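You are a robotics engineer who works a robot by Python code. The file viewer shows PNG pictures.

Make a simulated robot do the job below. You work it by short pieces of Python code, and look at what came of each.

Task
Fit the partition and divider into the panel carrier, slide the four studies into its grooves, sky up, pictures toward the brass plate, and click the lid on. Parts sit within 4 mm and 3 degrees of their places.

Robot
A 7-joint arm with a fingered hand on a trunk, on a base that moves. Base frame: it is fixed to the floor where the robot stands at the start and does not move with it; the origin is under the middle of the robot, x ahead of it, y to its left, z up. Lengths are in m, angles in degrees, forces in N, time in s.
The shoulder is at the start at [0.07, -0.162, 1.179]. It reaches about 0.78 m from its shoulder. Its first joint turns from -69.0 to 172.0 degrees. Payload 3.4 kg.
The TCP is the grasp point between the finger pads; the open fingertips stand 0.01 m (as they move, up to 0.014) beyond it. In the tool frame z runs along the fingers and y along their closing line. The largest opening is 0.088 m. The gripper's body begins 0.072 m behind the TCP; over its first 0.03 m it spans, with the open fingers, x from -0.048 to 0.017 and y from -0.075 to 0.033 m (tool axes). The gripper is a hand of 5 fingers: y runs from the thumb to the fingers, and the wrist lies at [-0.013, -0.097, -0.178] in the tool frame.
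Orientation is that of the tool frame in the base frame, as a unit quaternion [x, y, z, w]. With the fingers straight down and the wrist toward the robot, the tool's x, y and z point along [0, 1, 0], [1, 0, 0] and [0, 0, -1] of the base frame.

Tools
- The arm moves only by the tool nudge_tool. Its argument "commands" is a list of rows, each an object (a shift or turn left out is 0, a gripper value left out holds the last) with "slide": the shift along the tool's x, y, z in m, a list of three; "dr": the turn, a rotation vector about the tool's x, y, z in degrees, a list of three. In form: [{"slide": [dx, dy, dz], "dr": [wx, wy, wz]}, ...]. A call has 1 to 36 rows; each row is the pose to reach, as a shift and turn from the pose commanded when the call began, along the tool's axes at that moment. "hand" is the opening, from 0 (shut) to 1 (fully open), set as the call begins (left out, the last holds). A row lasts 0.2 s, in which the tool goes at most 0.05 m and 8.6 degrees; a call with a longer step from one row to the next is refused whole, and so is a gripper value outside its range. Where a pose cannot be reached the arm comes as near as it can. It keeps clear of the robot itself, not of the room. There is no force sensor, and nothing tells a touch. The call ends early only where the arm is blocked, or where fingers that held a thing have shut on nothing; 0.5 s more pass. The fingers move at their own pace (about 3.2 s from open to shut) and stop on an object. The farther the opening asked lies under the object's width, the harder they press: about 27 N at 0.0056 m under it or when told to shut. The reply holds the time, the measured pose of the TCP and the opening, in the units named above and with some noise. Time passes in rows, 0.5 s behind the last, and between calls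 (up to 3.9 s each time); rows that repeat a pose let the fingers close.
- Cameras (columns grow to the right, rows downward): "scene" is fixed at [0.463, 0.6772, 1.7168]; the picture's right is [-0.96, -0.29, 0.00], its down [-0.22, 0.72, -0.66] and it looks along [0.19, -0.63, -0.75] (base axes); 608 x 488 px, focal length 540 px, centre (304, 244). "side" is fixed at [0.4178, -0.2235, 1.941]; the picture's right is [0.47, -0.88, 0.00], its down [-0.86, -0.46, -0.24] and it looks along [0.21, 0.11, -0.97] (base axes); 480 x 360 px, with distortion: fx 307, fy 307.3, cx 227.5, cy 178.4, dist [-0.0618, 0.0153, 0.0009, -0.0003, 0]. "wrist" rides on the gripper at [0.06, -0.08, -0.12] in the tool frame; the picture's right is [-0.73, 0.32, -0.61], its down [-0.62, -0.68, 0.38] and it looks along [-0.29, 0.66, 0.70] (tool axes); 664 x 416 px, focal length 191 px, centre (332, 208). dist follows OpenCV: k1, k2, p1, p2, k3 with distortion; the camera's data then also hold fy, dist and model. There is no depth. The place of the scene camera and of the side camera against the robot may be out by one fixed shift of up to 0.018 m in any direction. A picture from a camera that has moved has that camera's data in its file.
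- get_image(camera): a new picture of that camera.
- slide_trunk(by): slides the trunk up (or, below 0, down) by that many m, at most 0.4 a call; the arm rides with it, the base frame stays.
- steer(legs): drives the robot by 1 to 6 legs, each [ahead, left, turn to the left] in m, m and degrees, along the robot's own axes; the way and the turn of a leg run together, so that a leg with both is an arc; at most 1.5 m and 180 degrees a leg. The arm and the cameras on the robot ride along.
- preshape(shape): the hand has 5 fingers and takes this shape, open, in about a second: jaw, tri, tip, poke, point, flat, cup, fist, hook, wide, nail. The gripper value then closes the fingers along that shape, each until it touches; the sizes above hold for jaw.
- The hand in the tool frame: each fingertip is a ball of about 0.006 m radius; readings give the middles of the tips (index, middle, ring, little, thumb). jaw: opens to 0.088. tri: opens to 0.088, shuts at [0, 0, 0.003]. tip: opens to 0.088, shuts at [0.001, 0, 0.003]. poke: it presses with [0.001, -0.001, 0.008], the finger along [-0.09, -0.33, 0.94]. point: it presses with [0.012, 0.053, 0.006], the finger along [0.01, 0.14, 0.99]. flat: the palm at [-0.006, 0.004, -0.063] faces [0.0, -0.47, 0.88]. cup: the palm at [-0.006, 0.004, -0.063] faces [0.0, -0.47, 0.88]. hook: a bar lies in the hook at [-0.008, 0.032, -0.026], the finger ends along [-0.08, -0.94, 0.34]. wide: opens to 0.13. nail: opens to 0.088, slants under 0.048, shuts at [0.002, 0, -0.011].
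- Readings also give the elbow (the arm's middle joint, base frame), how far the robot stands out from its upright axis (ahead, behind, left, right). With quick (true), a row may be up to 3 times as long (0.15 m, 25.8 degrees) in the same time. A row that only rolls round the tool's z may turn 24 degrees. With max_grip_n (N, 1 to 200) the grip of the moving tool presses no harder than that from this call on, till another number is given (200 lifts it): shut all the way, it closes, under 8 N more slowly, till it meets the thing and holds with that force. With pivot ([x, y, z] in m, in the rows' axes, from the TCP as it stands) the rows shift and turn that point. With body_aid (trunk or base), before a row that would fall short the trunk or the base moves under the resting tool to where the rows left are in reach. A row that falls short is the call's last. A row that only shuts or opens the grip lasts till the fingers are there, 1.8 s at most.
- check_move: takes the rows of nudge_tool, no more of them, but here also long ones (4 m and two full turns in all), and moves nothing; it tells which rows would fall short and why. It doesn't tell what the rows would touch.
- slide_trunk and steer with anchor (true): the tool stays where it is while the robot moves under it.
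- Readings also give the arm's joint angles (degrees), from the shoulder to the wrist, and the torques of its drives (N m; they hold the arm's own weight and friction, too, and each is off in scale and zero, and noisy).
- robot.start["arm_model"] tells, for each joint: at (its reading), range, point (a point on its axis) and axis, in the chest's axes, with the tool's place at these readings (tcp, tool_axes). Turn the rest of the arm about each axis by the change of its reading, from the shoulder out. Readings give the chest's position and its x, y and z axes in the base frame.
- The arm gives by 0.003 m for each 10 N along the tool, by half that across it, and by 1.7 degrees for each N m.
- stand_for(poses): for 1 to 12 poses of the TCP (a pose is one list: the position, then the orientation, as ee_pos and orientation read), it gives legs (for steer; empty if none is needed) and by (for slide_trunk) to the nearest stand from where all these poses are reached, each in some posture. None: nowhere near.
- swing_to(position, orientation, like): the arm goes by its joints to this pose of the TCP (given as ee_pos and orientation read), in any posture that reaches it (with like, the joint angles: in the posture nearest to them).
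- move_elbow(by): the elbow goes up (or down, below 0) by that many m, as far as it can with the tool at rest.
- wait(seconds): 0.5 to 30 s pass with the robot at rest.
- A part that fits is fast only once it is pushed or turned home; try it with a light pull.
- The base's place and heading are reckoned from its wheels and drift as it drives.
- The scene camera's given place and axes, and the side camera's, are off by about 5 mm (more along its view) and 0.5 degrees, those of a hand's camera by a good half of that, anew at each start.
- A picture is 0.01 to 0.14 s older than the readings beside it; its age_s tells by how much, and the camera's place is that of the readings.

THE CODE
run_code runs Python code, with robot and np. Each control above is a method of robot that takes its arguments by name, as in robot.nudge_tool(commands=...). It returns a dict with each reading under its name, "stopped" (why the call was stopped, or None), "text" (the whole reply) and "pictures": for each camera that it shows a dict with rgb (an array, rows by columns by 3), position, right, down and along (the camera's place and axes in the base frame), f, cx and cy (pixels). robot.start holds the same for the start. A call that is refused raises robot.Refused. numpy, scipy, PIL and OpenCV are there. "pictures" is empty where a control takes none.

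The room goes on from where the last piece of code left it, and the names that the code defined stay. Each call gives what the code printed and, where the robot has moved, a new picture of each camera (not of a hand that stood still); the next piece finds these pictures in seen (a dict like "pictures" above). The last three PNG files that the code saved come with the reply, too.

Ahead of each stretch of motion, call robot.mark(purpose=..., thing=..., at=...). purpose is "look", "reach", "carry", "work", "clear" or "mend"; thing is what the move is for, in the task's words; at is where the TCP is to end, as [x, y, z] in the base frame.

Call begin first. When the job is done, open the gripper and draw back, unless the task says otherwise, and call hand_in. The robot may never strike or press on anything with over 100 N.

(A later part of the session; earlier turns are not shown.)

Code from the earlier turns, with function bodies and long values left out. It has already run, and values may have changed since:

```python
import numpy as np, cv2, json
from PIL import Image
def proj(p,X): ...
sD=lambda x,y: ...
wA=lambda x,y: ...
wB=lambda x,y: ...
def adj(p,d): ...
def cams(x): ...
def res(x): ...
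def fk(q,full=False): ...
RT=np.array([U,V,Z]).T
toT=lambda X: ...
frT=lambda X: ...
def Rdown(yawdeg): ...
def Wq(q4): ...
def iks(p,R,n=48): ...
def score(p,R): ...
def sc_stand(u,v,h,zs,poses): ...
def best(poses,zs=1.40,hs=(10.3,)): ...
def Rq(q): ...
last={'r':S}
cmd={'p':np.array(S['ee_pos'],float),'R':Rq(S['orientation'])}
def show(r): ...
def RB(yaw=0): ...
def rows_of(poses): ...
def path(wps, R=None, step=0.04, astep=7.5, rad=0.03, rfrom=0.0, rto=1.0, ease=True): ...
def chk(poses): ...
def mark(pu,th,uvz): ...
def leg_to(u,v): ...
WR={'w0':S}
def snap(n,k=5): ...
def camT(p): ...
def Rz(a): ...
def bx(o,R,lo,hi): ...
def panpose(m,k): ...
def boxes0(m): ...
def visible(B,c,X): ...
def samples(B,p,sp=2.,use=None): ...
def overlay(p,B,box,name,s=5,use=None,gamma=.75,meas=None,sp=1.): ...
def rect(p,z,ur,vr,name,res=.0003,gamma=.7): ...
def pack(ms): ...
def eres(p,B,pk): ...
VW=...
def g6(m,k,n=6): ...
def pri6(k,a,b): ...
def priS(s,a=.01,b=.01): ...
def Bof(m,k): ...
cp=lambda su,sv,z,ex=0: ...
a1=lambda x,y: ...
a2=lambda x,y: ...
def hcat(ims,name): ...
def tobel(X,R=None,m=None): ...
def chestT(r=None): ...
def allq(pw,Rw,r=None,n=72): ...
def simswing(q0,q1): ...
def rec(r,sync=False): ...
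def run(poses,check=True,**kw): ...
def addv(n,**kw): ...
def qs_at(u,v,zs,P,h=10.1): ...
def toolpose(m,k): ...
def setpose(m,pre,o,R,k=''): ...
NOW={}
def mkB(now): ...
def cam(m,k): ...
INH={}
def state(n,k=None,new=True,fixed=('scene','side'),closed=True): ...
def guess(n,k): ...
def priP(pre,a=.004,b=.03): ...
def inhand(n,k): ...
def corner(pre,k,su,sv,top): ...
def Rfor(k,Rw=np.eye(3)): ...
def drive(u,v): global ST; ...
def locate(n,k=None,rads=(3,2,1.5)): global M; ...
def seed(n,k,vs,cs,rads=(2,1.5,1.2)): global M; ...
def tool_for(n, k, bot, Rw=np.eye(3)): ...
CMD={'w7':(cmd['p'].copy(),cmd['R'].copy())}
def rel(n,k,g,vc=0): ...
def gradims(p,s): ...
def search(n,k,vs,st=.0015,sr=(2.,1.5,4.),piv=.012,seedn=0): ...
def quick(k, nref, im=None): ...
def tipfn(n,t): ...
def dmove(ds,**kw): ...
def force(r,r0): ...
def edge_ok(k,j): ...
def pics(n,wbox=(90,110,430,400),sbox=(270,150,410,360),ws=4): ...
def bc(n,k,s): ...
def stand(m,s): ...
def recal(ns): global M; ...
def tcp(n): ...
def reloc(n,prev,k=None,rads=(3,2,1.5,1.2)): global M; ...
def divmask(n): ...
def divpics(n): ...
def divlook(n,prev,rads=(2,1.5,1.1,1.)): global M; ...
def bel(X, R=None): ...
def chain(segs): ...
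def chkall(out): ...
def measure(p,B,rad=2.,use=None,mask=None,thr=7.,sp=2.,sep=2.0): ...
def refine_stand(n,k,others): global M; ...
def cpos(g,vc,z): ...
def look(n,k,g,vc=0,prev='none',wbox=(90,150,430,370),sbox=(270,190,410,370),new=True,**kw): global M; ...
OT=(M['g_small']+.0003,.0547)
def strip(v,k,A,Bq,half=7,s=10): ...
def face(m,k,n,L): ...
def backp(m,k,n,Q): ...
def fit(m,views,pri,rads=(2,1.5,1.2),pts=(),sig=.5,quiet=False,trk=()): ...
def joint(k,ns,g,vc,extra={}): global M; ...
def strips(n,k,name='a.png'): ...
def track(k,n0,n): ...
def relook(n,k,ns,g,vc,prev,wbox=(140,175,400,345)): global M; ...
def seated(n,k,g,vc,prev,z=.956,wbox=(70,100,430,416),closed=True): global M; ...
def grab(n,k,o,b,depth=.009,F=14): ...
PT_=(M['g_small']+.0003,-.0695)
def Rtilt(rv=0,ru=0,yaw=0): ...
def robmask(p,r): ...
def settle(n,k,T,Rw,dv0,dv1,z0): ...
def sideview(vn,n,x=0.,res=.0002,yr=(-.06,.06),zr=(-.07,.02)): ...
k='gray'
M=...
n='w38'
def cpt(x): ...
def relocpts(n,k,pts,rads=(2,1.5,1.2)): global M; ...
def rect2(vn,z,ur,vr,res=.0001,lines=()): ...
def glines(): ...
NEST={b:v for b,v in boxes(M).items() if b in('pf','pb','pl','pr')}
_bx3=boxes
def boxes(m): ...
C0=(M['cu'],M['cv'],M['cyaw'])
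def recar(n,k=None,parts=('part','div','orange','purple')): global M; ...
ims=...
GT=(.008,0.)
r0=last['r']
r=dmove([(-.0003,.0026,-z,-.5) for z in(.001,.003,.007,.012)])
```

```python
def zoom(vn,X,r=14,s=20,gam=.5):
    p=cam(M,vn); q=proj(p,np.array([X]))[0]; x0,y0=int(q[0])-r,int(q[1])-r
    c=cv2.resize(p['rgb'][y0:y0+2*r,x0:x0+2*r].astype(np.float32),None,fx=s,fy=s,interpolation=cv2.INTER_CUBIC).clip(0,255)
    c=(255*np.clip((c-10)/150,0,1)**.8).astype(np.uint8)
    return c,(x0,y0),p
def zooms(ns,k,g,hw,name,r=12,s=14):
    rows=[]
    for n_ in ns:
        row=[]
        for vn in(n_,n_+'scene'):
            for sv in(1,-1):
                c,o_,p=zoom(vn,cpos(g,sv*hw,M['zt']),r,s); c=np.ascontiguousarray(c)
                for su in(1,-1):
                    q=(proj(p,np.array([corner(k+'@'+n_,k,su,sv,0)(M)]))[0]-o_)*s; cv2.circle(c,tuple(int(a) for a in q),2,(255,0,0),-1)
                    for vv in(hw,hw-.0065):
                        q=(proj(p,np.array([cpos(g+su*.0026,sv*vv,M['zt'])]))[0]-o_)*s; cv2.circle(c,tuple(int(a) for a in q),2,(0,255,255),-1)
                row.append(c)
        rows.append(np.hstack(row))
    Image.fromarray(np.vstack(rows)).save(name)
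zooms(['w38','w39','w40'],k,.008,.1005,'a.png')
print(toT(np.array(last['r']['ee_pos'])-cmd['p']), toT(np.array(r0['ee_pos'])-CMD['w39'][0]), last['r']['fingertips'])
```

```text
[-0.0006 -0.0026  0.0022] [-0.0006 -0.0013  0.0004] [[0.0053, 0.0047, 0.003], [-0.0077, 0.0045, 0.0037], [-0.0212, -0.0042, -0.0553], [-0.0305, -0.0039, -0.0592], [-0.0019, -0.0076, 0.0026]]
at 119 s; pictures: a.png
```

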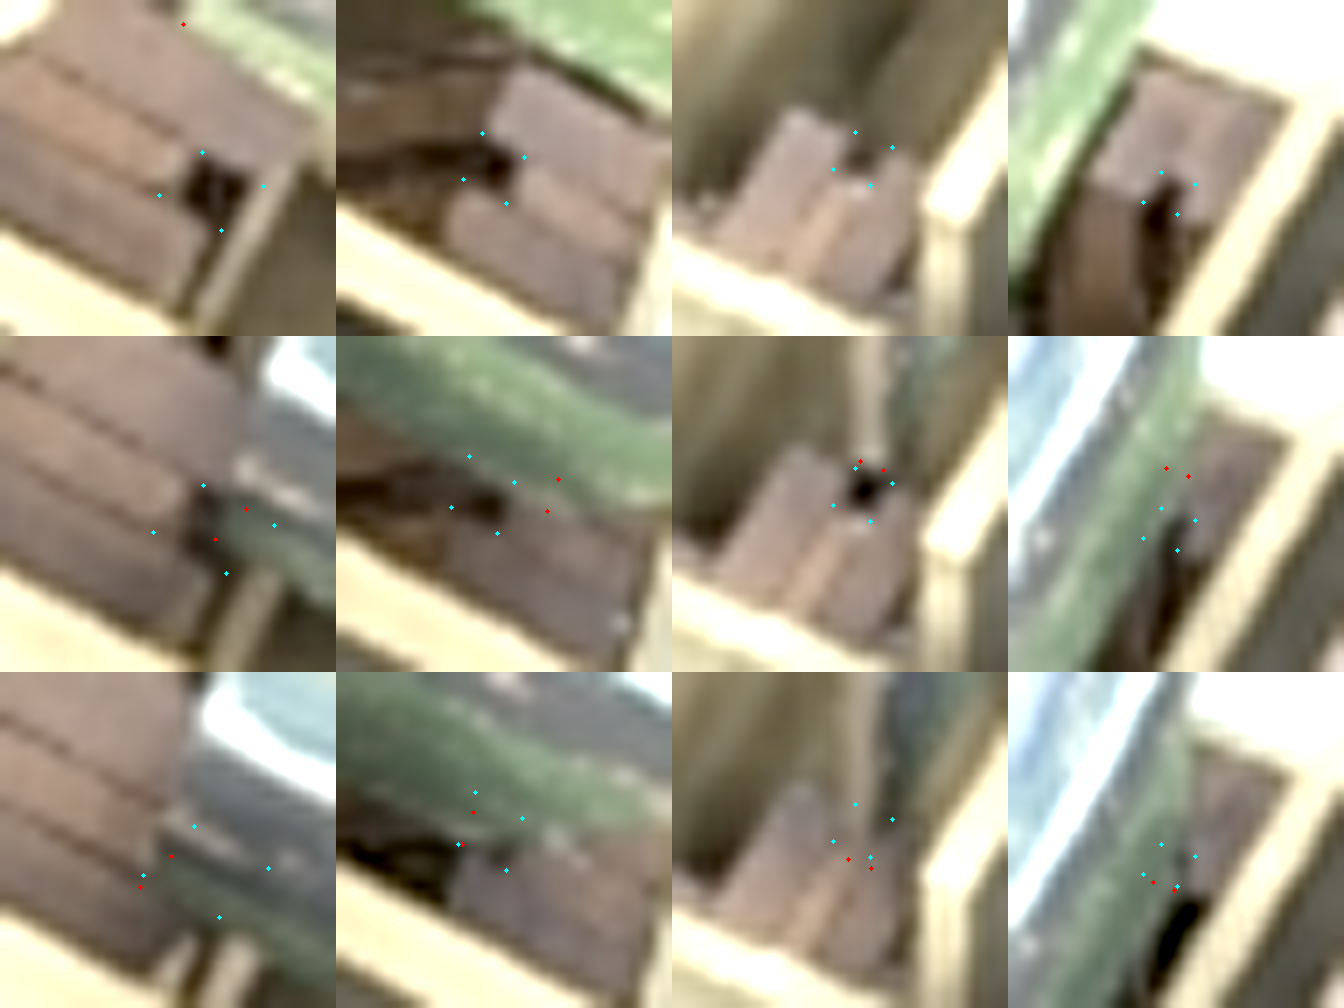

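```python
sv=dict(INH); cs=(M['cu'],M['cv'],M['cyaw']); M['cu'],M['cv'],M['cyaw']=C0
for kk,g in(('part',(M['g_part'],0)),('orange',OT),('purple',PT_)):
    for key in [a[:-2] for a in M if a.startswith(kk+'@') and a.endswith('_z')]:
        nn=key.split('@')[1]; print(key,WR[nn]['joint torques'],toT(np.array(WR[nn]['ee_pos'])-CMD[nn][0]) if nn in CMD else ''); rel(nn,kk,*g)
M['cu'],M['cv'],M['cyaw']=cs
for nn in('w38','w39','w40'): print(WR[nn]['joint angles'],WR[nn]['joint torques'])
q=np.array(last['r']['joint angles']); p_,_=fk(q); Jm=np.array([(fk(q+np.eye(7)[i]*.1)[0]-p_)/np.radians(.1) for i in range(7)])
print(np.round(Jm@chestT()[1].T@RT,2))
```

```text
part@w5 [11.51, 4.0, 2.76, 2.23, -0.1, 0.37, -0.07] 
  rel mm: bot- [ 371.4 -119.9  771.2] bot+ [371.2 118.  771.4] botc [371.3  -0.9 771.3] top [367.5  -1.1 942.4]
part@w6 [13.54, 4.07, 3.64, 2.55, -0.26, 0.42, 0.06] 
  rel mm: bot- [ 369.1 -126.3  818.3] bot+ [362.6 111.3 809.2] botc [365.9  -7.5 813.8] top [368.6  -0.8 984.8]
part@w7 [10.77, 2.19, 4.85, 2.25, -0.69, 0.2, 0.04] [0. 0. 0.]
  rel mm: bot- [  17.2 -165.9  959.4] bot+ [  0.4  71.3 961.9] botc [  8.8 -47.3 960.6] top [   8.7  -49.1 1131.8]
part@w8 [11.4, 1.75, 5.25, 2.22, -0.61, 0.13, -0.01] [0.0007 0.0013 0.0004]
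  rel mm: bot- [  14.6 -112.7  920.4] bot+ [-11.2 123.7 926.2] botc [  1.7   5.5 923.3] top [   0.1    1.1 1094.4]
part@w9 [12.64, 0.28, 4.69, 1.3, -0.54, -0.07, 0.07] [ 0.0015  0.0013 -0.0005]
  rel mm: bot- [ -11.6 -121.4  922.2] bot+ [ 10.2 115.4 920.4] botc [ -0.7  -3.  921.3] top [   0.5   -1.8 1092.5]
part@w10 [12.65, 0.88, 4.7, 1.37, -0.63, -0.07, 0.05] [ 0.0014  0.0014 -0.0003]
  rel mm: bot- [ -10.3 -122.2  922.2] bot+ [ 10.1 114.8 919.9] botc [ -0.1  -3.7 921. ] top [   0.9   -2.1 1092.2]
part@w11 [12.03, 0.63, 4.69, 1.09, -0.67, -0.04, -0.02] [0.0012 0.0021 0.0002]
  rel mm: bot- [  -0.8 -118.1  920.9] bot+ [ -1.2 119.8 920.5] botc [ -1.    0.8 920.7] top [  -0.8    1.2 1091.9]
part@w12 [11.1, 1.84, 3.54, 0.34, -0.42, -0.35, -0.01] [-0.0002  0.0038  0.0013]
  rel mm: bot- [   0.4 -120.6  913.7] bot+ [  0.4 117.2 909.4] botc [  0.4  -1.7 911.5] top [  -0.9    1.4 1082.7]
part@w13 [8.72, 2.81, 1.84, -0.2, 0.11, -1.03, -0.08] [0.0013 0.0055 0.0047]
  rel mm: bot- [   0.4 -120.7  913.3] bot+ [  0.6 117.1 905.7] botc [  0.5  -1.8 909.5] top [   0.9    3.7 1080.6]
part@w14 [12.79, 0.03, 4.88, 0.71, -0.62, -0.13, 0.07] [ 0.0011  0.0018 -0.0004]
  rel mm: bot- [   1.  -119.   913.4] bot+ [ -0.1 118.9 911.4] botc [  0.4  -0.  912.4] top [  -0.1    1.4 1083.5]
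part@w15 [12.01, 0.09, 4.79, 0.56, -0.68, -0.1, 0.1] [0.0026 0.0008 0.0002]
  rel mm: bot- [  -0.6 -117.7  909.8] bot+ [  0.6 120.1 909.3] botc [  0.    1.2 909.5] top [  -0.5    1.6 1080.7]
part@w16 [12.02, 0.2, 3.94, 0.98, -0.63, -0.06, 0.08] [0.0027 0.0012 0.    ]
  rel mm: bot- [  -4.5 -119.2  784.9] bot+ [ -5.4 118.6 785.6] botc [ -5.   -0.3 785.2] top [ -1.   -0.8 956.3]
part@w17 [8.2, -0.93, 2.39, 1.68, 0.05, 0.59, 0.02] [0.0009 0.0005 0.0037]
  rel mm: bot- [   1.3 -118.7  775.3] bot+ [  0.3 119.2 775.5] botc [  0.8   0.2 775.4] top [  0.9   0.1 946.6]
orange@w25 [12.79, -0.64, 4.38, -0.13, -0.47, -0.15, 0.02] [0.0016 0.0012 0.    ]
  rel mm: bot- [-25.8 -62.5 958.3] bot+ [-17.7  65.4 958. ] botc [-21.8   1.5 958.2] top [  -4.7    0.9 1137.6]
orange@w26 [12.42, -0.11, 4.24, 0.69, -0.61, -0.29, 0.05] [ 0.003   0.0032 -0.0006]
  rel mm: bot- [  3.9 -52.2 920. ] bot+ [ -5.9  75.4 925.6] botc [ -1.   11.6 922.8] top [   0.     3.8 1102.9]
orange@w27 [12.52, -0.7, 4.39, 0.06, -0.48, -0.27, 0.0] [ 0.0011  0.0024 -0.0023]
  rel mm: bot- [ -1.5 -61.4 918.3] bot+ [ -2.6  66.7 920.1] botc [ -2.    2.6 919.2] top [  -0.     0.2 1099.5]
orange@w28 [12.74, -0.28, 4.26, 0.18, -0.53, -0.34, -0.02] [0.0021 0.0018 0.0004]
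  rel mm: bot- [  0.3 -64.2 920.8] bot+ [  0.8  63.9 920.5] botc [  0.6  -0.2 920.6] top [  -0.9    0.3 1100.9]
orange@w29 [12.48, -0.48, 4.25, 0.64, -0.54, -0.25, 0.05] [ 0.0011  0.002  -0.0015]
  rel mm: bot- [  1.6 -63.8 911.1] bot+ [ -0.8  64.3 910.3] botc [  0.4   0.2 910.7] top [  -1.2    1.3 1091. ]
orange@w30 [11.63, -0.11, 3.11, 0.81, -0.5, -0.13, 0.05] [ 0.001   0.002  -0.0009]
  rel mm: bot- [  1.3 -64.9 774.7] bot+ [  0.8  63.1 774.6] botc [  1.   -0.9 774.7] top [  0.9  -0.7 954.9]
purple@w32 [5.37, -0.66, 5.23, 0.08, -0.15, 0.31, -0.01] [-0.0008  0.0024  0.0007]
  rel mm: bot- [ -7.1 -48.5 960.3] bot+ [ -9.5  49.6 958.6] botc [ -8.3   0.6 959.5] top [  -1.9    3.8 1139.5]
purple@w33 [5.61, -0.3, 4.65, 0.25, -0.21, 0.24, 0.05] [-0.0015  0.0028  0.0015]
  rel mm: bot- [ -1.5 -49.3 921.8] bot+ [ -1.  49. 922.] botc [ -1.3  -0.1 921.9] top [  -0.6   -0.5 1102.1]
purple@w34 [5.19, -0.06, 4.48, -0.13, -0.22, 0.15, 0.05] [-0.0008  0.0036  0.0018]
  rel mm: bot- [  0.4 -49.3 910.3] bot+ [  1.   48.9 910.4] botc [  0.7  -0.2 910.4] top [   1.5   -0.3 1090.6]
purple@w35 [5.0, 7.84, 2.52, -0.86, -0.13, -0.2, -0.01] [0.0002 0.0028 0.0015]
  rel mm: bot- [  0.2 -49.2 774.9] bot+ [  0.7  49.  774.9] botc [  0.4  -0.1 774.9] top [  1.   -0.2 955.1]
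purple@w36 [7.54, 8.23, 3.42, -0.62, -0.09, -0.67, 0.0] 
  rel mm: bot- [  1.2 -49.5 775.2] bot+ [  1.7  48.8 775.1] botc [  1.4  -0.3 775.2] top [  1.4  -0.2 955.4]
[87.0, 112.6, -115.0, 112.1, 60.1, -23.7, 27.4] [1.29, 0.11, 4.77, 0.65, -0.18, 0.52, 0.06]
[95.4, 108.6, -131.1, 105.5, 47.5, -16.7, 38.1] [1.63, -1.25, 4.84, 0.53, -0.16, 0.5, 0.05]
[100.4, 108.6, -136.6, 104.7, 42.9, -16.8, 41.9] [0.44, -3.27, 2.53, 1.52, 0.14, 0.41, 0.09]
[[ 0.35  0.06  0.25]
 [-0.29 -0.24 -0.06]
 [ 0.34 -0.07  0.34]
 [ 0.02  0.45  0.06]
 [-0.02  0.07 -0.01]
 [ 0.12  0.13  0.09]
 [ 0.01  0.03  0.01]]
at 119 s; pictures: none, as the robot has not moved
```

```python
mark('mend','gray study',toT(cmd['p'])+[.0008,-.0006,.005])
r=dmove([(.0004,-.0003,.0025,-.2),(.0008,-.0006,.005,-.4)]); print(force(r,r0),toT(np.array(r['ee_pos'])-cmd['p']),r['fingertips'])
relook('w41',k,['w38'],*GT,'w40',wbox=(140,195,340,355)); zooms(['w39','w40','w41'],k,.008,.1005,'c.png')
```

```text
t 119.5 stop None uvz [0.5678 0.1586 1.0821] yaw,rv,ru [-1.63 -5.35  0.24] w 0.0001 
  q [100.1, 109.1, -135.6, 105.5, 43.1, -17.8, 41.9] tau [0.78, -2.71, 4.83, 0.77, -0.04, 0.45, -0.02] base [0.2631, 0.5459, 0.2] chest [0.2631, 0.5419, 1.4348]
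  EXTRA {"joints allow a turn about the tool's z of": [140.0, 0.0]}
[ 2.9  0.6 -4.5] [-0.0007 -0.0009  0.0011] [[0.0053, 0.0047, 0.003], [-0.0056, 0.005, 0.0028], [-0.0212, -0.0042, -0.0553], [-0.0305, -0.0039, -0.0592], [-0.0013, -0.0065, 0.0022]]
w41 cam in tool [ 0.0588 -0.0792 -0.1208] [-39.2473  45.4723 136.2607]
w41 1175 med|e| 0.20; 
w41_d0 3.1±0.1, w41_d1 5.7±0.1, w41_d2 -1.8±0.1, w41_d3 0.6±0.2, w41_d4 -0.6±0.4, w41_d5 -0.0±0.3
  track w38 w41 corr 0.982 [-0.6  0.7  0.2 -0.9 -0.6  0.7]
{'_w': 197.1, '_h': 178.7, '_t': 3.3} {}
w38 gray top in tool [-1.263   1.0069 -4.0287] rot(u,v,z) [-0.8305  5.2746  0.9379]
   bottom corners [0.5638 0.0582 0.9725] [0.56   0.2553 0.9711] top [0.5623 0.1581 1.1505]
  rel mm: bot- [ -0.  -94.1 972.5] bot+ [ -2.6 103.  971.1] botc [ -1.3   4.5 971.8] top [  -0.8    5.8 1150.5]
w41 gray top in tool [-1.3139  1.0955 -4.03  ] rot(u,v,z) [-0.5241  5.1681  2.3669]
   bottom corners [0.5646 0.056  0.9141] [0.562  0.2531 0.9138] top [0.563  0.1548 1.0926]
  rel mm: bot- [  0.7 -96.3 914.1] bot+ [ -0.6 100.8 913.8] botc [  0.1   2.2 914. ] top [  -0.3    2.5 1092.6]
at 120 s; pictures: scene, wrist, side, a.png, b.png, c.png
```

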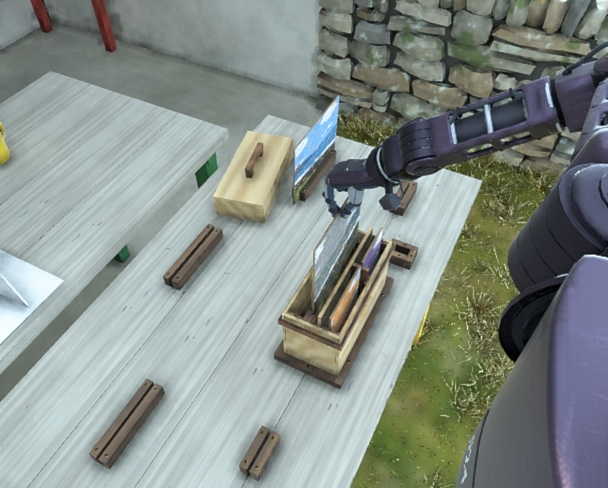

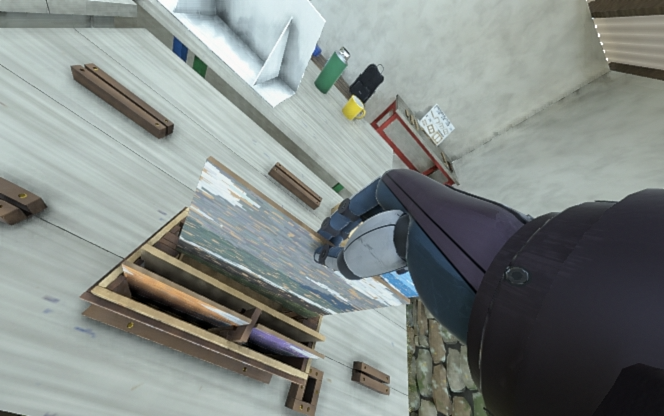

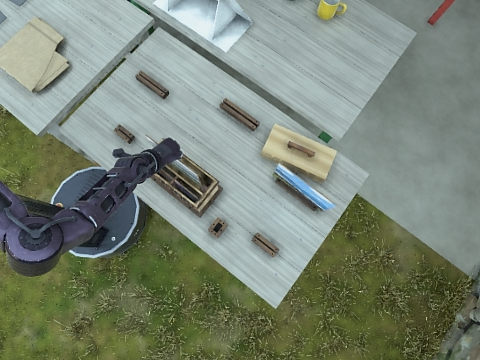

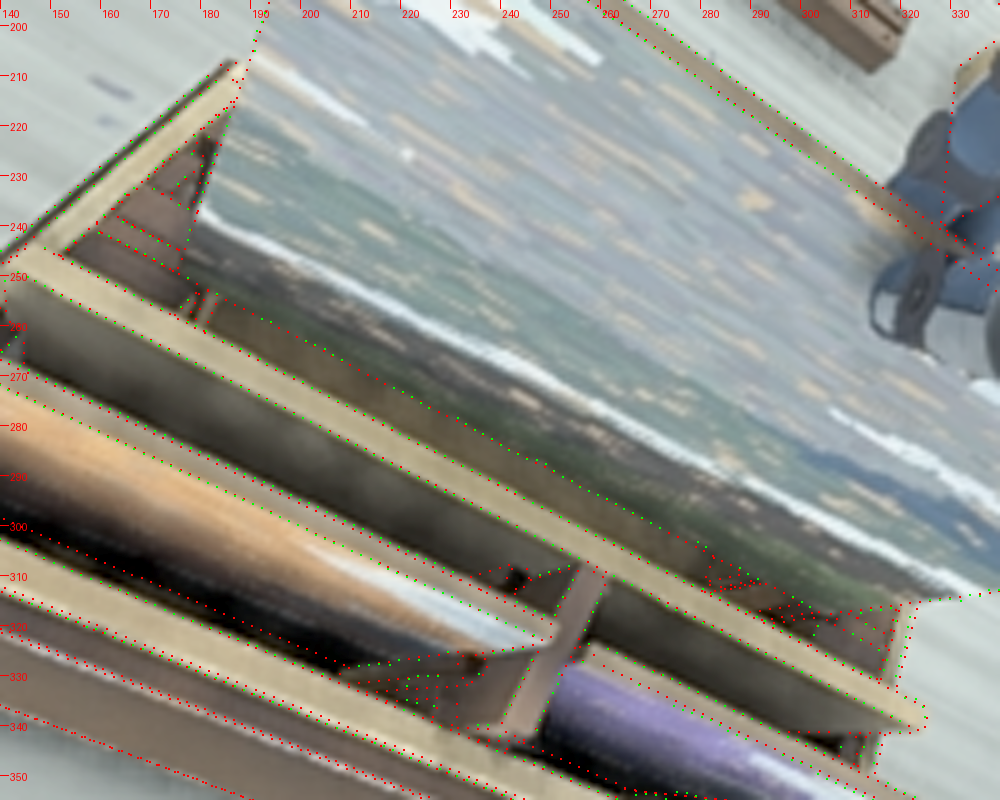

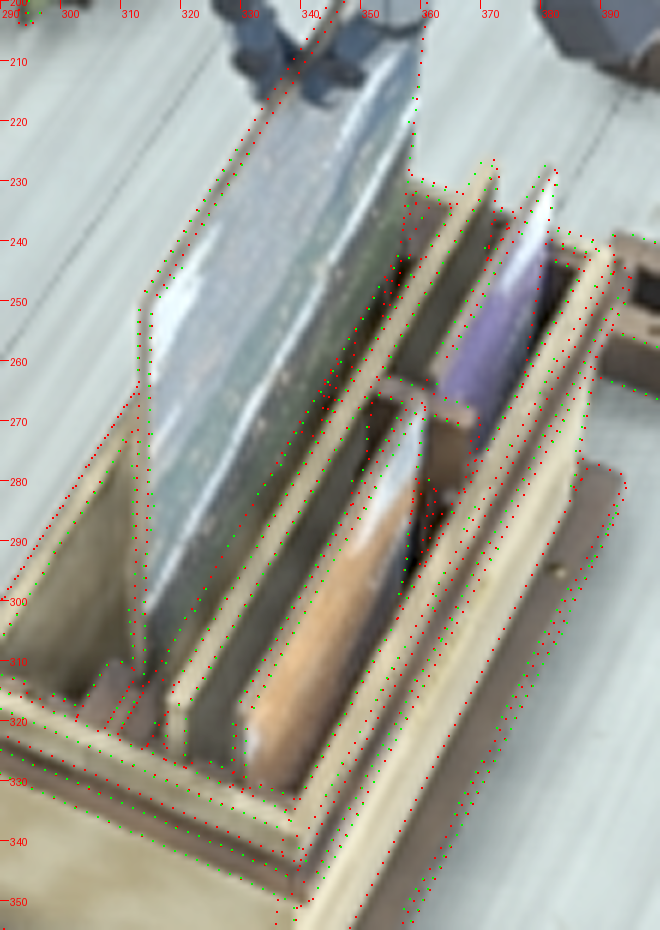

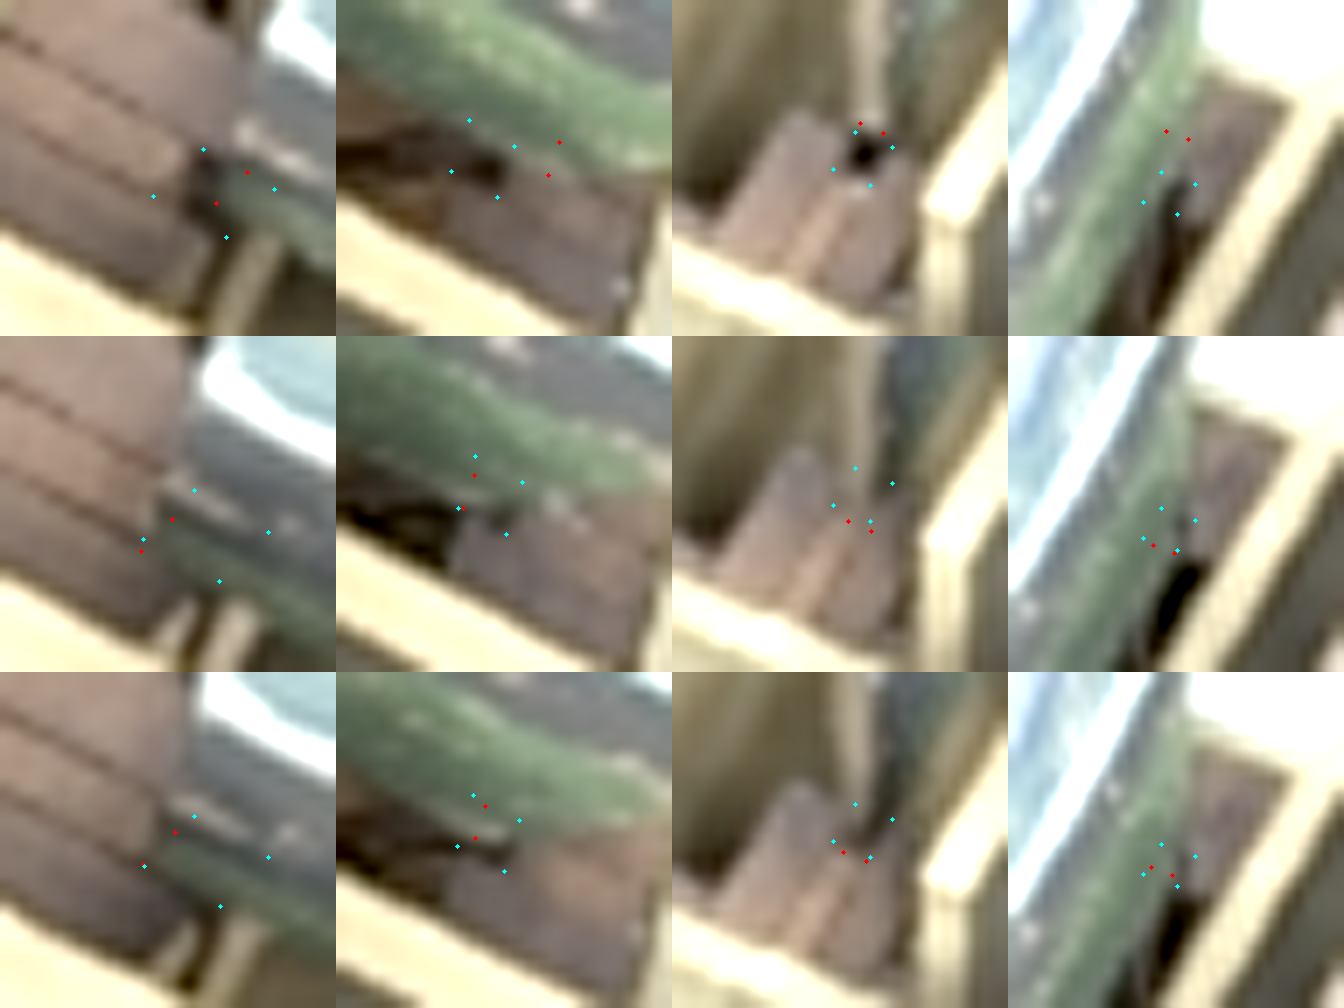

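```python
mark('work','gray study',toT(cmd['p'])+[0,-.0015,-.007])
r=dmove([(0,-.001,0,-.1),(0,-.0015,0,-.2),(0,-.0015,-.002,-.2),(0,-.0015,-.0045,-.2),(0,-.0015,-.007,-.2)]); print(force(r,r0),toT(np.array(r['ee_pos'])-cmd['p']),r['fingertips'])
relook('w42',k,['w38'],*GT,'w41',wbox=(140,195,340,355)); zooms(['w40','w41','w42'],k,.008,.1005,'c.png')
```

```text
t 120.9 stop None uvz [0.5676 0.1555 1.0768] yaw,rv,ru [-1.8  -5.35  0.24] w 0.0001 
  q [101.4, 108.5, -137.6, 104.2, 42.0, -16.7, 42.8] tau [-0.74, -3.05, 2.0, 1.85, 0.29, 0.51, 0.11] base [0.2631, 0.5458, 0.2] chest [0.2629, 0.5419, 1.4349]
  EXTRA {"joints allow a turn about the tool's z of": [140.0, 0.0]}
[  4.    4.7 -12.4] [-0.0009 -0.0025  0.0028] [[0.0082, 0.005, 0.0031], [-0.0106, 0.0047, 0.0035], [-0.0212, -0.0042, -0.0553], [-0.0305, -0.0039, -0.0592], [-0.0006, -0.0056, 0.002]]
w42 cam in tool [ 0.0586 -0.0802 -0.1186] [-39.3386  45.892  135.9996]
w42 1188 med|e| 0.20; 
w42_d0 4.0±0.1, w42_d1 5.3±0.1, w42_d2 0.7±0.1, w42_d3 0.5±0.2, w42_d4 1.8±0.4, w42_d5 -0.3±0.3
  track w38 w42 corr 0.984 [-0.2 -0.5  1.4  2.6  0.6 -1.6]
{'_w': 197.2, '_h': 178.5, '_t': 3.3} {}
w38 gray top in tool [-1.3245  1.0413 -3.99  ] rot(u,v,z) [-0.8029  5.291   0.9571]
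   bottom corners [0.5638 0.0582 0.9726] [0.5599 0.2553 0.9712] top [0.5624 0.158  1.1504]
  rel mm: bot- [ -0.  -94.1 972.6] bot+ [ -2.7 103.1 971.2] botc [ -1.3   4.5 971.9] top [  -0.8    5.7 1150.4]
w42 gray top in tool [-2.2589  1.7581 -4.7615] rot(u,v,z) [0.9102 5.8193 1.4369]
   bottom corners [0.5628 0.0559 0.908 ] [0.5633 0.253  0.9126] top [0.5641 0.1502 1.0888]
  rel mm: bot- [ -1.  -96.4 908. ] bot+ [  0.7 100.7 912.6] botc [ -0.2   2.1 910.3] top [   0.9   -2.  1088.8]
at 121 s; pictures: scene, wrist, side, a.png, b.png, c.png
```

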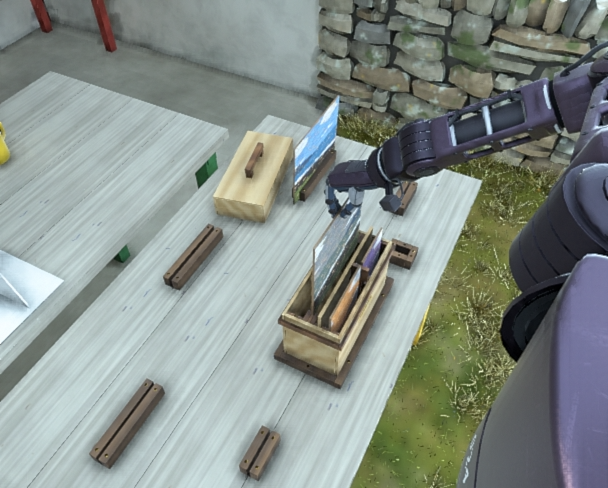

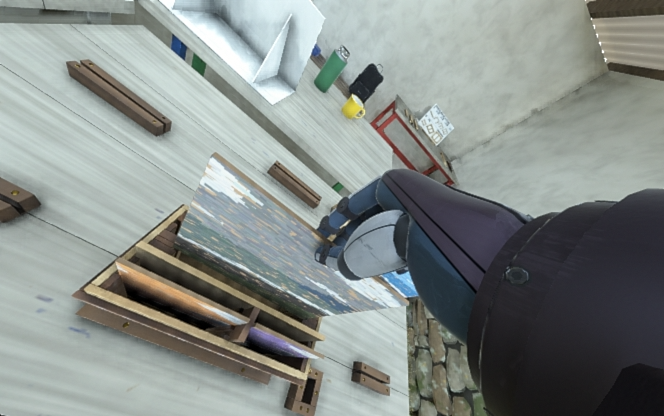

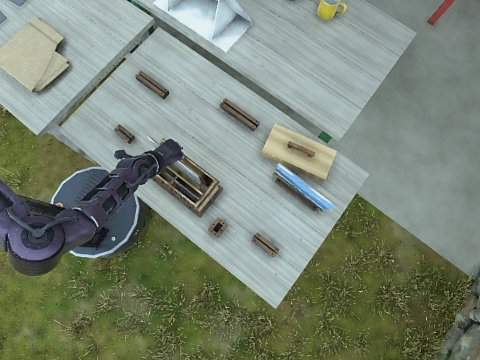

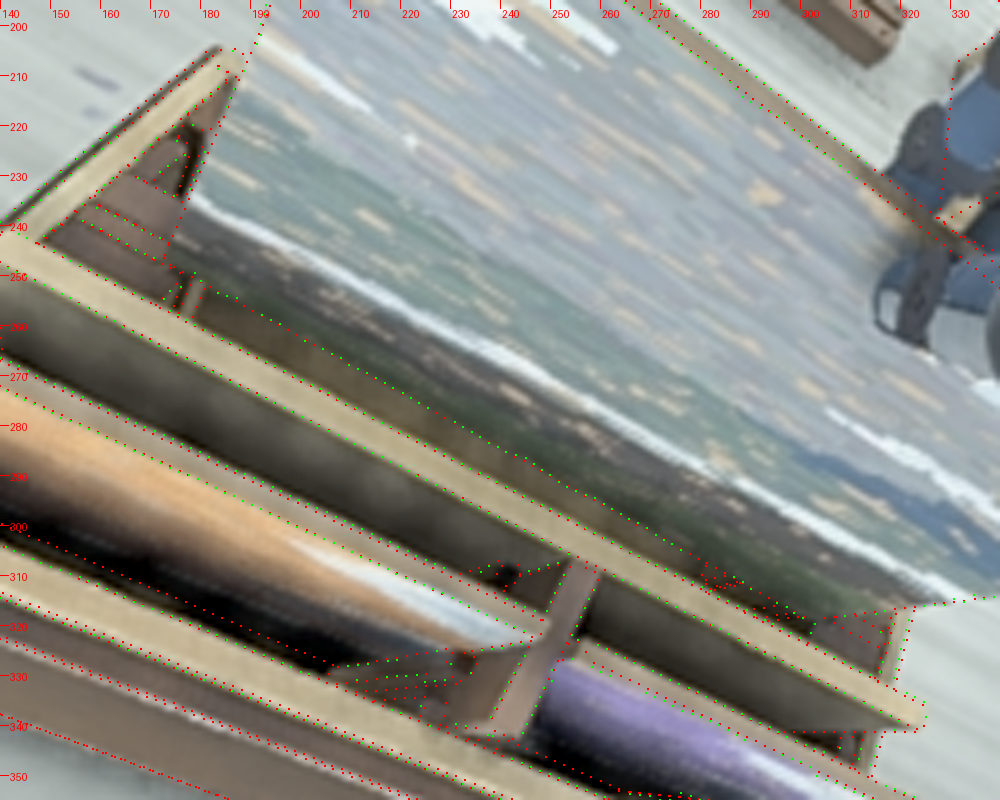

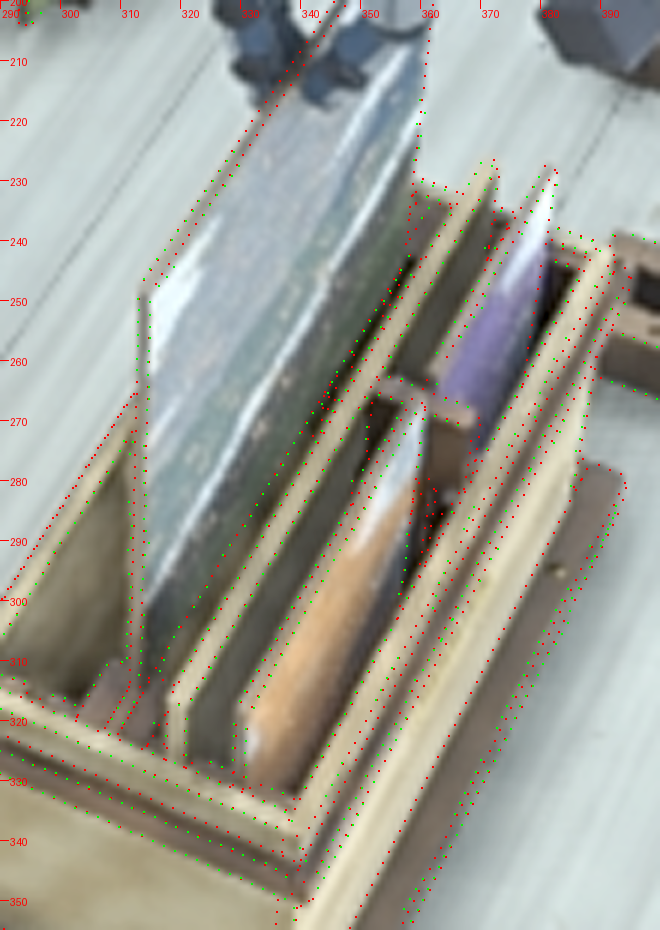

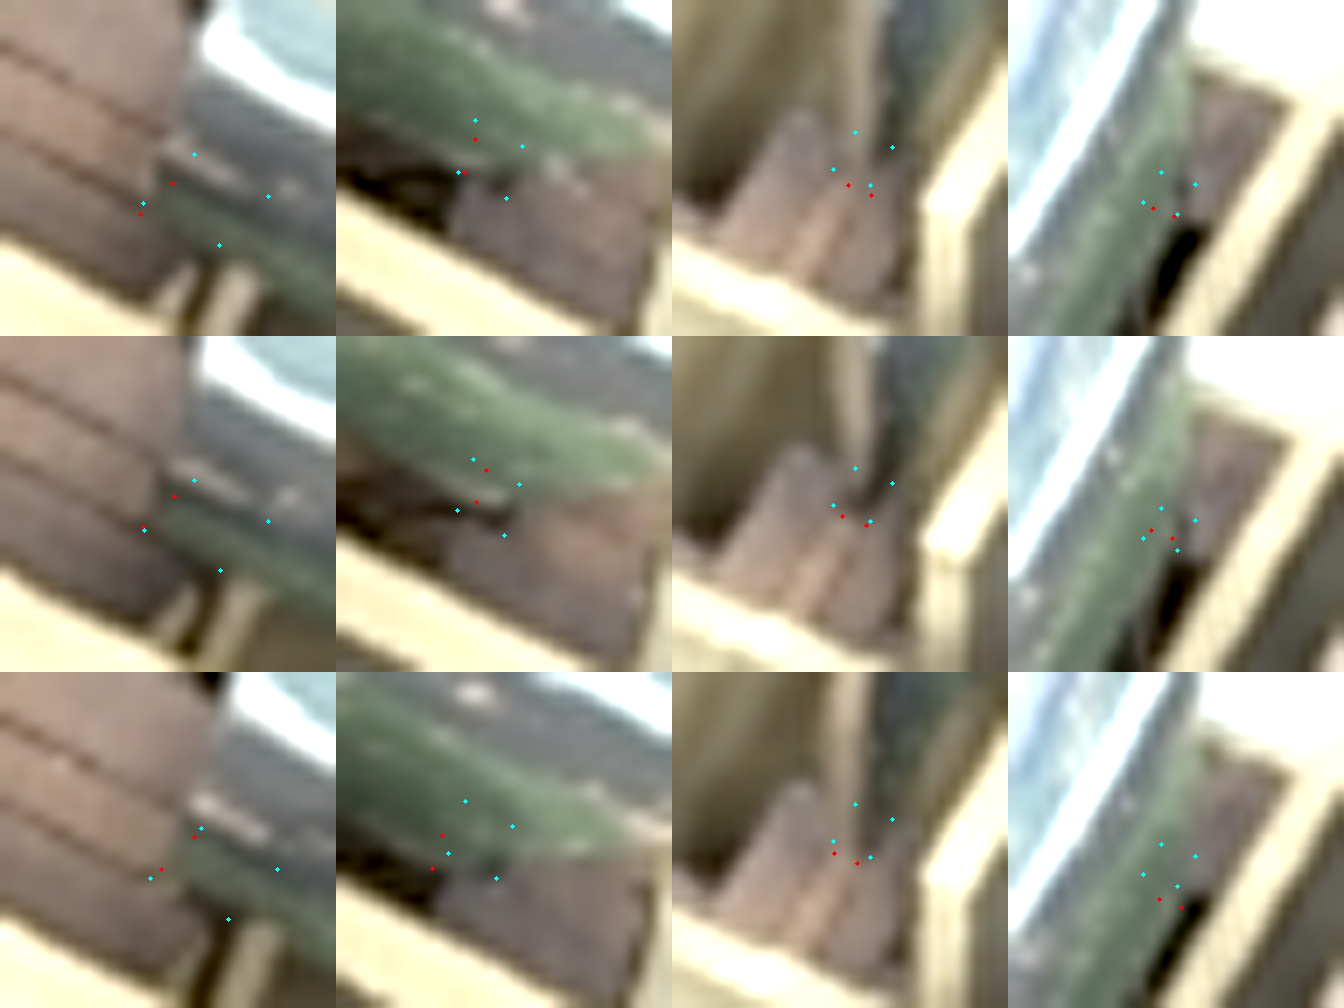

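```python
mark('mend','gray study',toT(cmd['p'])+[-.0003,-.0055,-.002])
r=dmove([(-.0002,-.003,.003),(-.0003,-.0065,.005),(-.0003,-.007,.005),(-.0003,-.0065,.002),(-.0003,-.0055,-.002)]); print(force(r,r0),toT(np.array(r['ee_pos'])-cmd['p']),r['fingertips'])
relook('w43',k,['w38'],*GT,'w42',wbox=(140,195,340,355)); zooms(['w41','w42','w43'],k,.008,.1005,'c.png')
```

```text
t 122.4 stop None uvz [0.5672 0.1504 1.0735] yaw,rv,ru [-1.79 -5.26  0.31] w 0.0001 
  q [100.5, 108.0, -137.7, 102.9, 42.6, -15.2, 42.6] tau [1.03, -3.12, 3.5, 1.47, 0.06, 0.36, 0.08] base [0.2631, 0.5459, 0.2] chest [0.2633, 0.5421, 1.4348]
  EXTRA {"joints allow a turn about the tool's z of": [150.0, 0.0]}
[ 4.8  2.3 -9.5] [-0.001  -0.002   0.0015] [[0.0069, 0.0035, 0.0028], [-0.0106, 0.0047, 0.0035], [-0.0212, -0.0042, -0.0553], [-0.0305, -0.0039, -0.0592], [-0.0026, -0.0073, 0.0021]]
w43 cam in tool [ 0.0588 -0.079  -0.1204] [-39.3293  45.7331 136.1075]
w43 1124 med|e| 0.20; 
w43_d0 2.6±0.1, w43_d1 5.4±0.1, w43_d2 -1.0±0.1, w43_d3 0.1±0.2, w43_d4 0.6±0.4, w43_d5 0.8±0.3
  track w38 w43 corr 0.982 [-1.1 -0.2  0.5  5.5 -1.6 -1.3]
{'_w': 197.5, '_h': 178.6, '_t': 3.3} {}
w38 gray top in tool [-1.5188  1.1086 -3.9188] rot(u,v,z) [-0.7737  5.286   1.0179]
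   bottom corners [0.564  0.0579 0.9724] [0.5599 0.2554 0.9712] top [0.5625 0.1578 1.1504]
  rel mm: bot- [  0.2 -94.4 972.4] bot+ [ -2.7 103.1 971.2] botc [ -1.3   4.4 971.8] top [  -0.7    5.5 1150.4]
w43 gray top in tool [-3.2544  1.3567 -4.3339] rot(u,v,z) [3.8904 5.2561 0.5959]
   bottom corners [0.5619 0.0597 0.8995] [0.5648 0.2566 0.9147] top [0.5628 0.1444 1.0851]
  rel mm: bot- [ -1.9 -92.6 899.5] bot+ [  2.2 104.3 914.7] botc [  0.1   5.8 907.1] top [  -0.5   -7.9 1085.1]
at 122 s; pictures: scene, wrist, side, a.png, b.png, c.png
```

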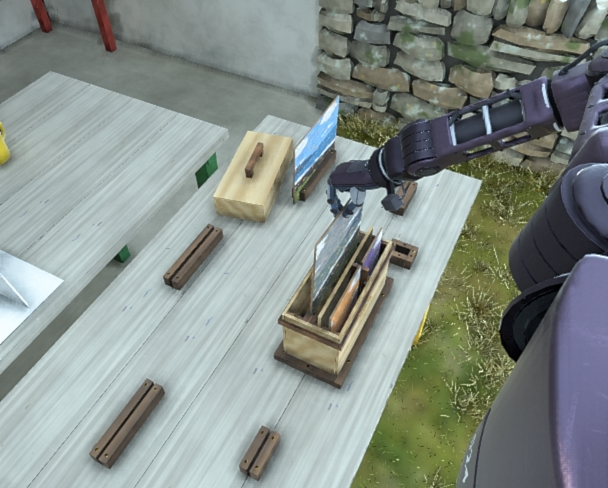

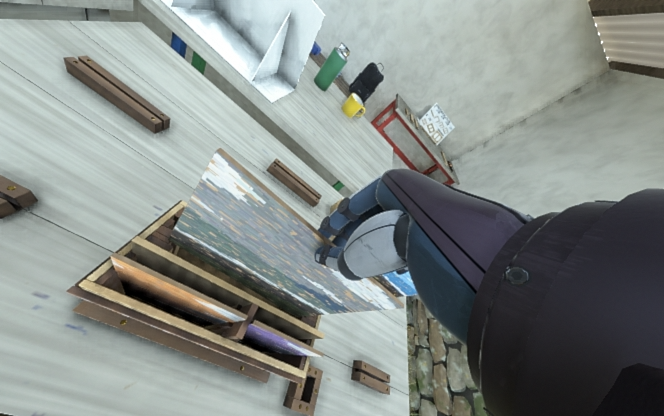

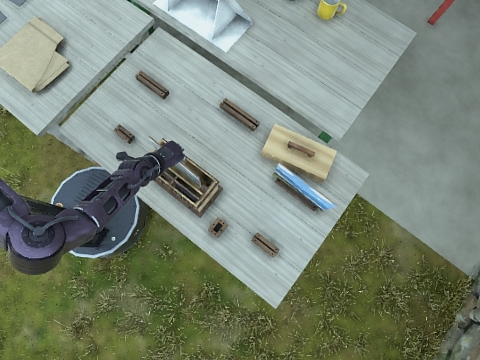

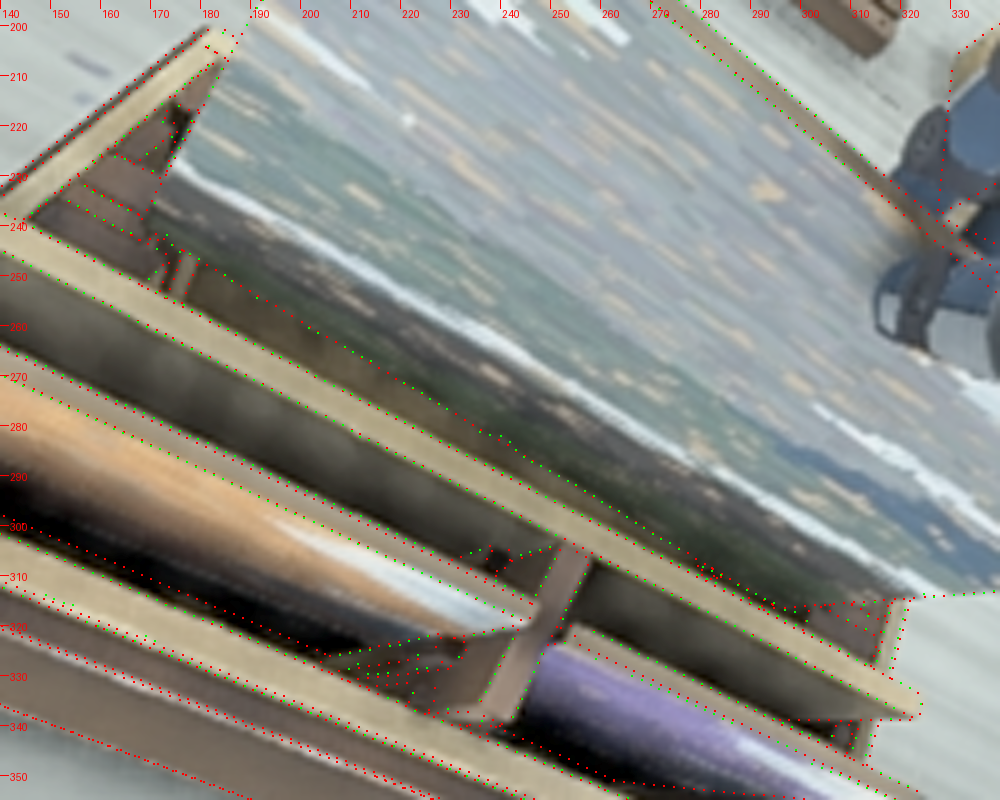

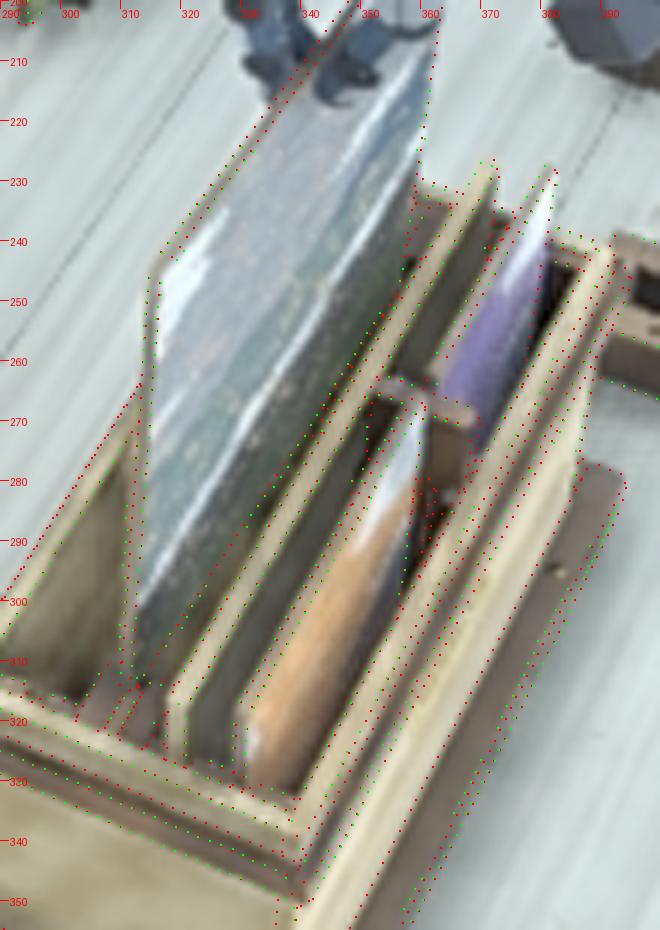

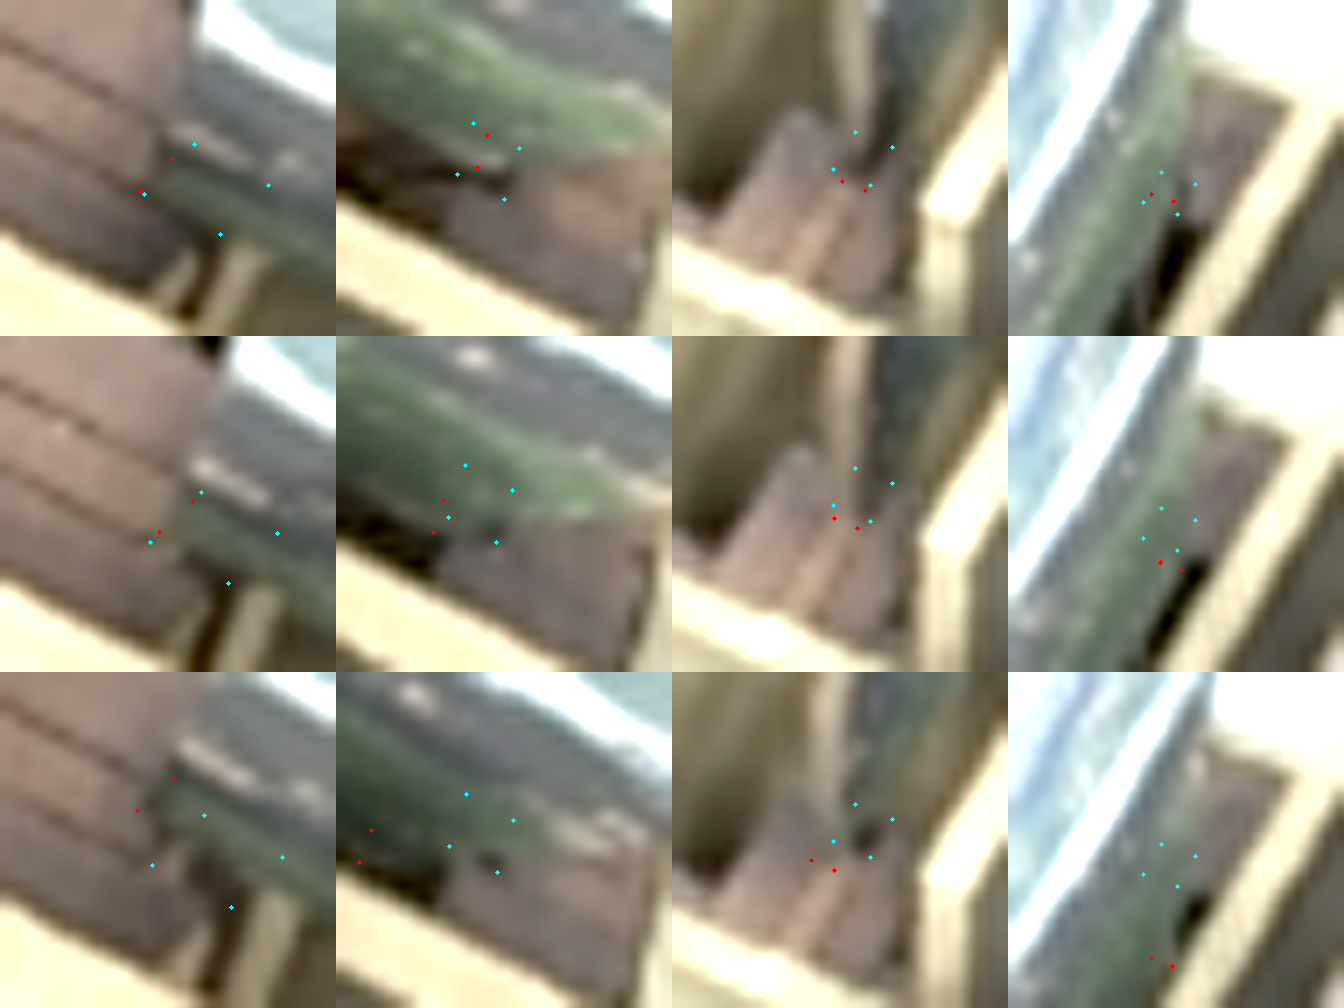

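```python
mark('mend','gray study',toT(cmd['p'])+[-.0003,.005,.015])
r=dmove([(0,.001,.004,.3),(-.0001,.003,.009,.6),(-.0003,.0045,.013,.9),(-.0003,.005,.015,1.0)]); print(force(r,r0),toT(np.array(r['ee_pos'])-cmd['p']),r['fingertips'])
relook('w44',k,['w38'],*GT,'w41',wbox=(140,195,340,355)); zooms(['w39','w44'],k,.008,.1005,'c.png')
```

```text
t 123.7 stop None uvz [0.5679 0.1571 1.0868] yaw,rv,ru [-0.56 -5.23  0.69] w 0.0001 
  q [94.8, 108.4, -131.1, 105.3, 46.5, -16.0, 39.5] tau [0.98, -1.78, 5.02, 0.29, -0.02, 0.61, 0.02] base [0.2631, 0.5459, 0.2] chest [0.2648, 0.5433, 1.4347]
  EXTRA {"joints allow a turn about the tool's z of": [30.0, 0.0]}
[ 1.3  0.2 -1.4] [-0.0001 -0.0004 -0.0002] [[0.0069, 0.0035, 0.0028], [-0.0052, 0.0048, 0.0046], [-0.0212, -0.0042, -0.0553], [-0.0305, -0.0039, -0.0592], [0.0001, -0.0073, 0.0021]]
w44 cam in tool [ 0.0589 -0.0792 -0.1209] [-39.4466  45.6749 136.0749]
w44 1128 med|e| 0.15; 
w44_d0 3.0±0.1, w44_d1 5.4±0.1, w44_d2 -0.7±0.1, w44_d3 0.9±0.2, w44_d4 1.3±0.3, w44_d5 -3.8±0.3
  track w38 w44 corr 0.986 [-0.8  1.6  0.3 -3.1 -0.3  2.9]
{'_w': 197.1, '_h': 178.9, '_t': 3.3} {}
w38 gray top in tool [-1.3056  0.9931 -4.075 ] rot(u,v,z) [-0.8326  5.2555  0.949 ]
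   bottom corners [0.5638 0.0581 0.9724] [0.56   0.2552 0.9709] top [0.5623 0.158  1.1505]
  rel mm: bot- [  0.  -94.1 972.4] bot+ [ -2.6 103.  970.9] botc [ -1.3   4.4 971.7] top [  -0.9    5.7 1150.5]
w44 gray top in tool [-1.0971  1.0599 -4.0007] rot(u,v,z) [2.0369 5.3573 2.3177]
   bottom corners [0.5656 0.0627 0.9155] [0.5597 0.2596 0.9248] top [0.563  0.1527 1.0988]
  rel mm: bot- [  1.8 -89.5 915.5] bot+ [ -2.9 107.3 924.8] botc [ -0.5   8.9 920.2] top [  -0.2    0.4 1098.8]
at 124 s; pictures: scene, wrist, side, a.png, b.png, c.png
```

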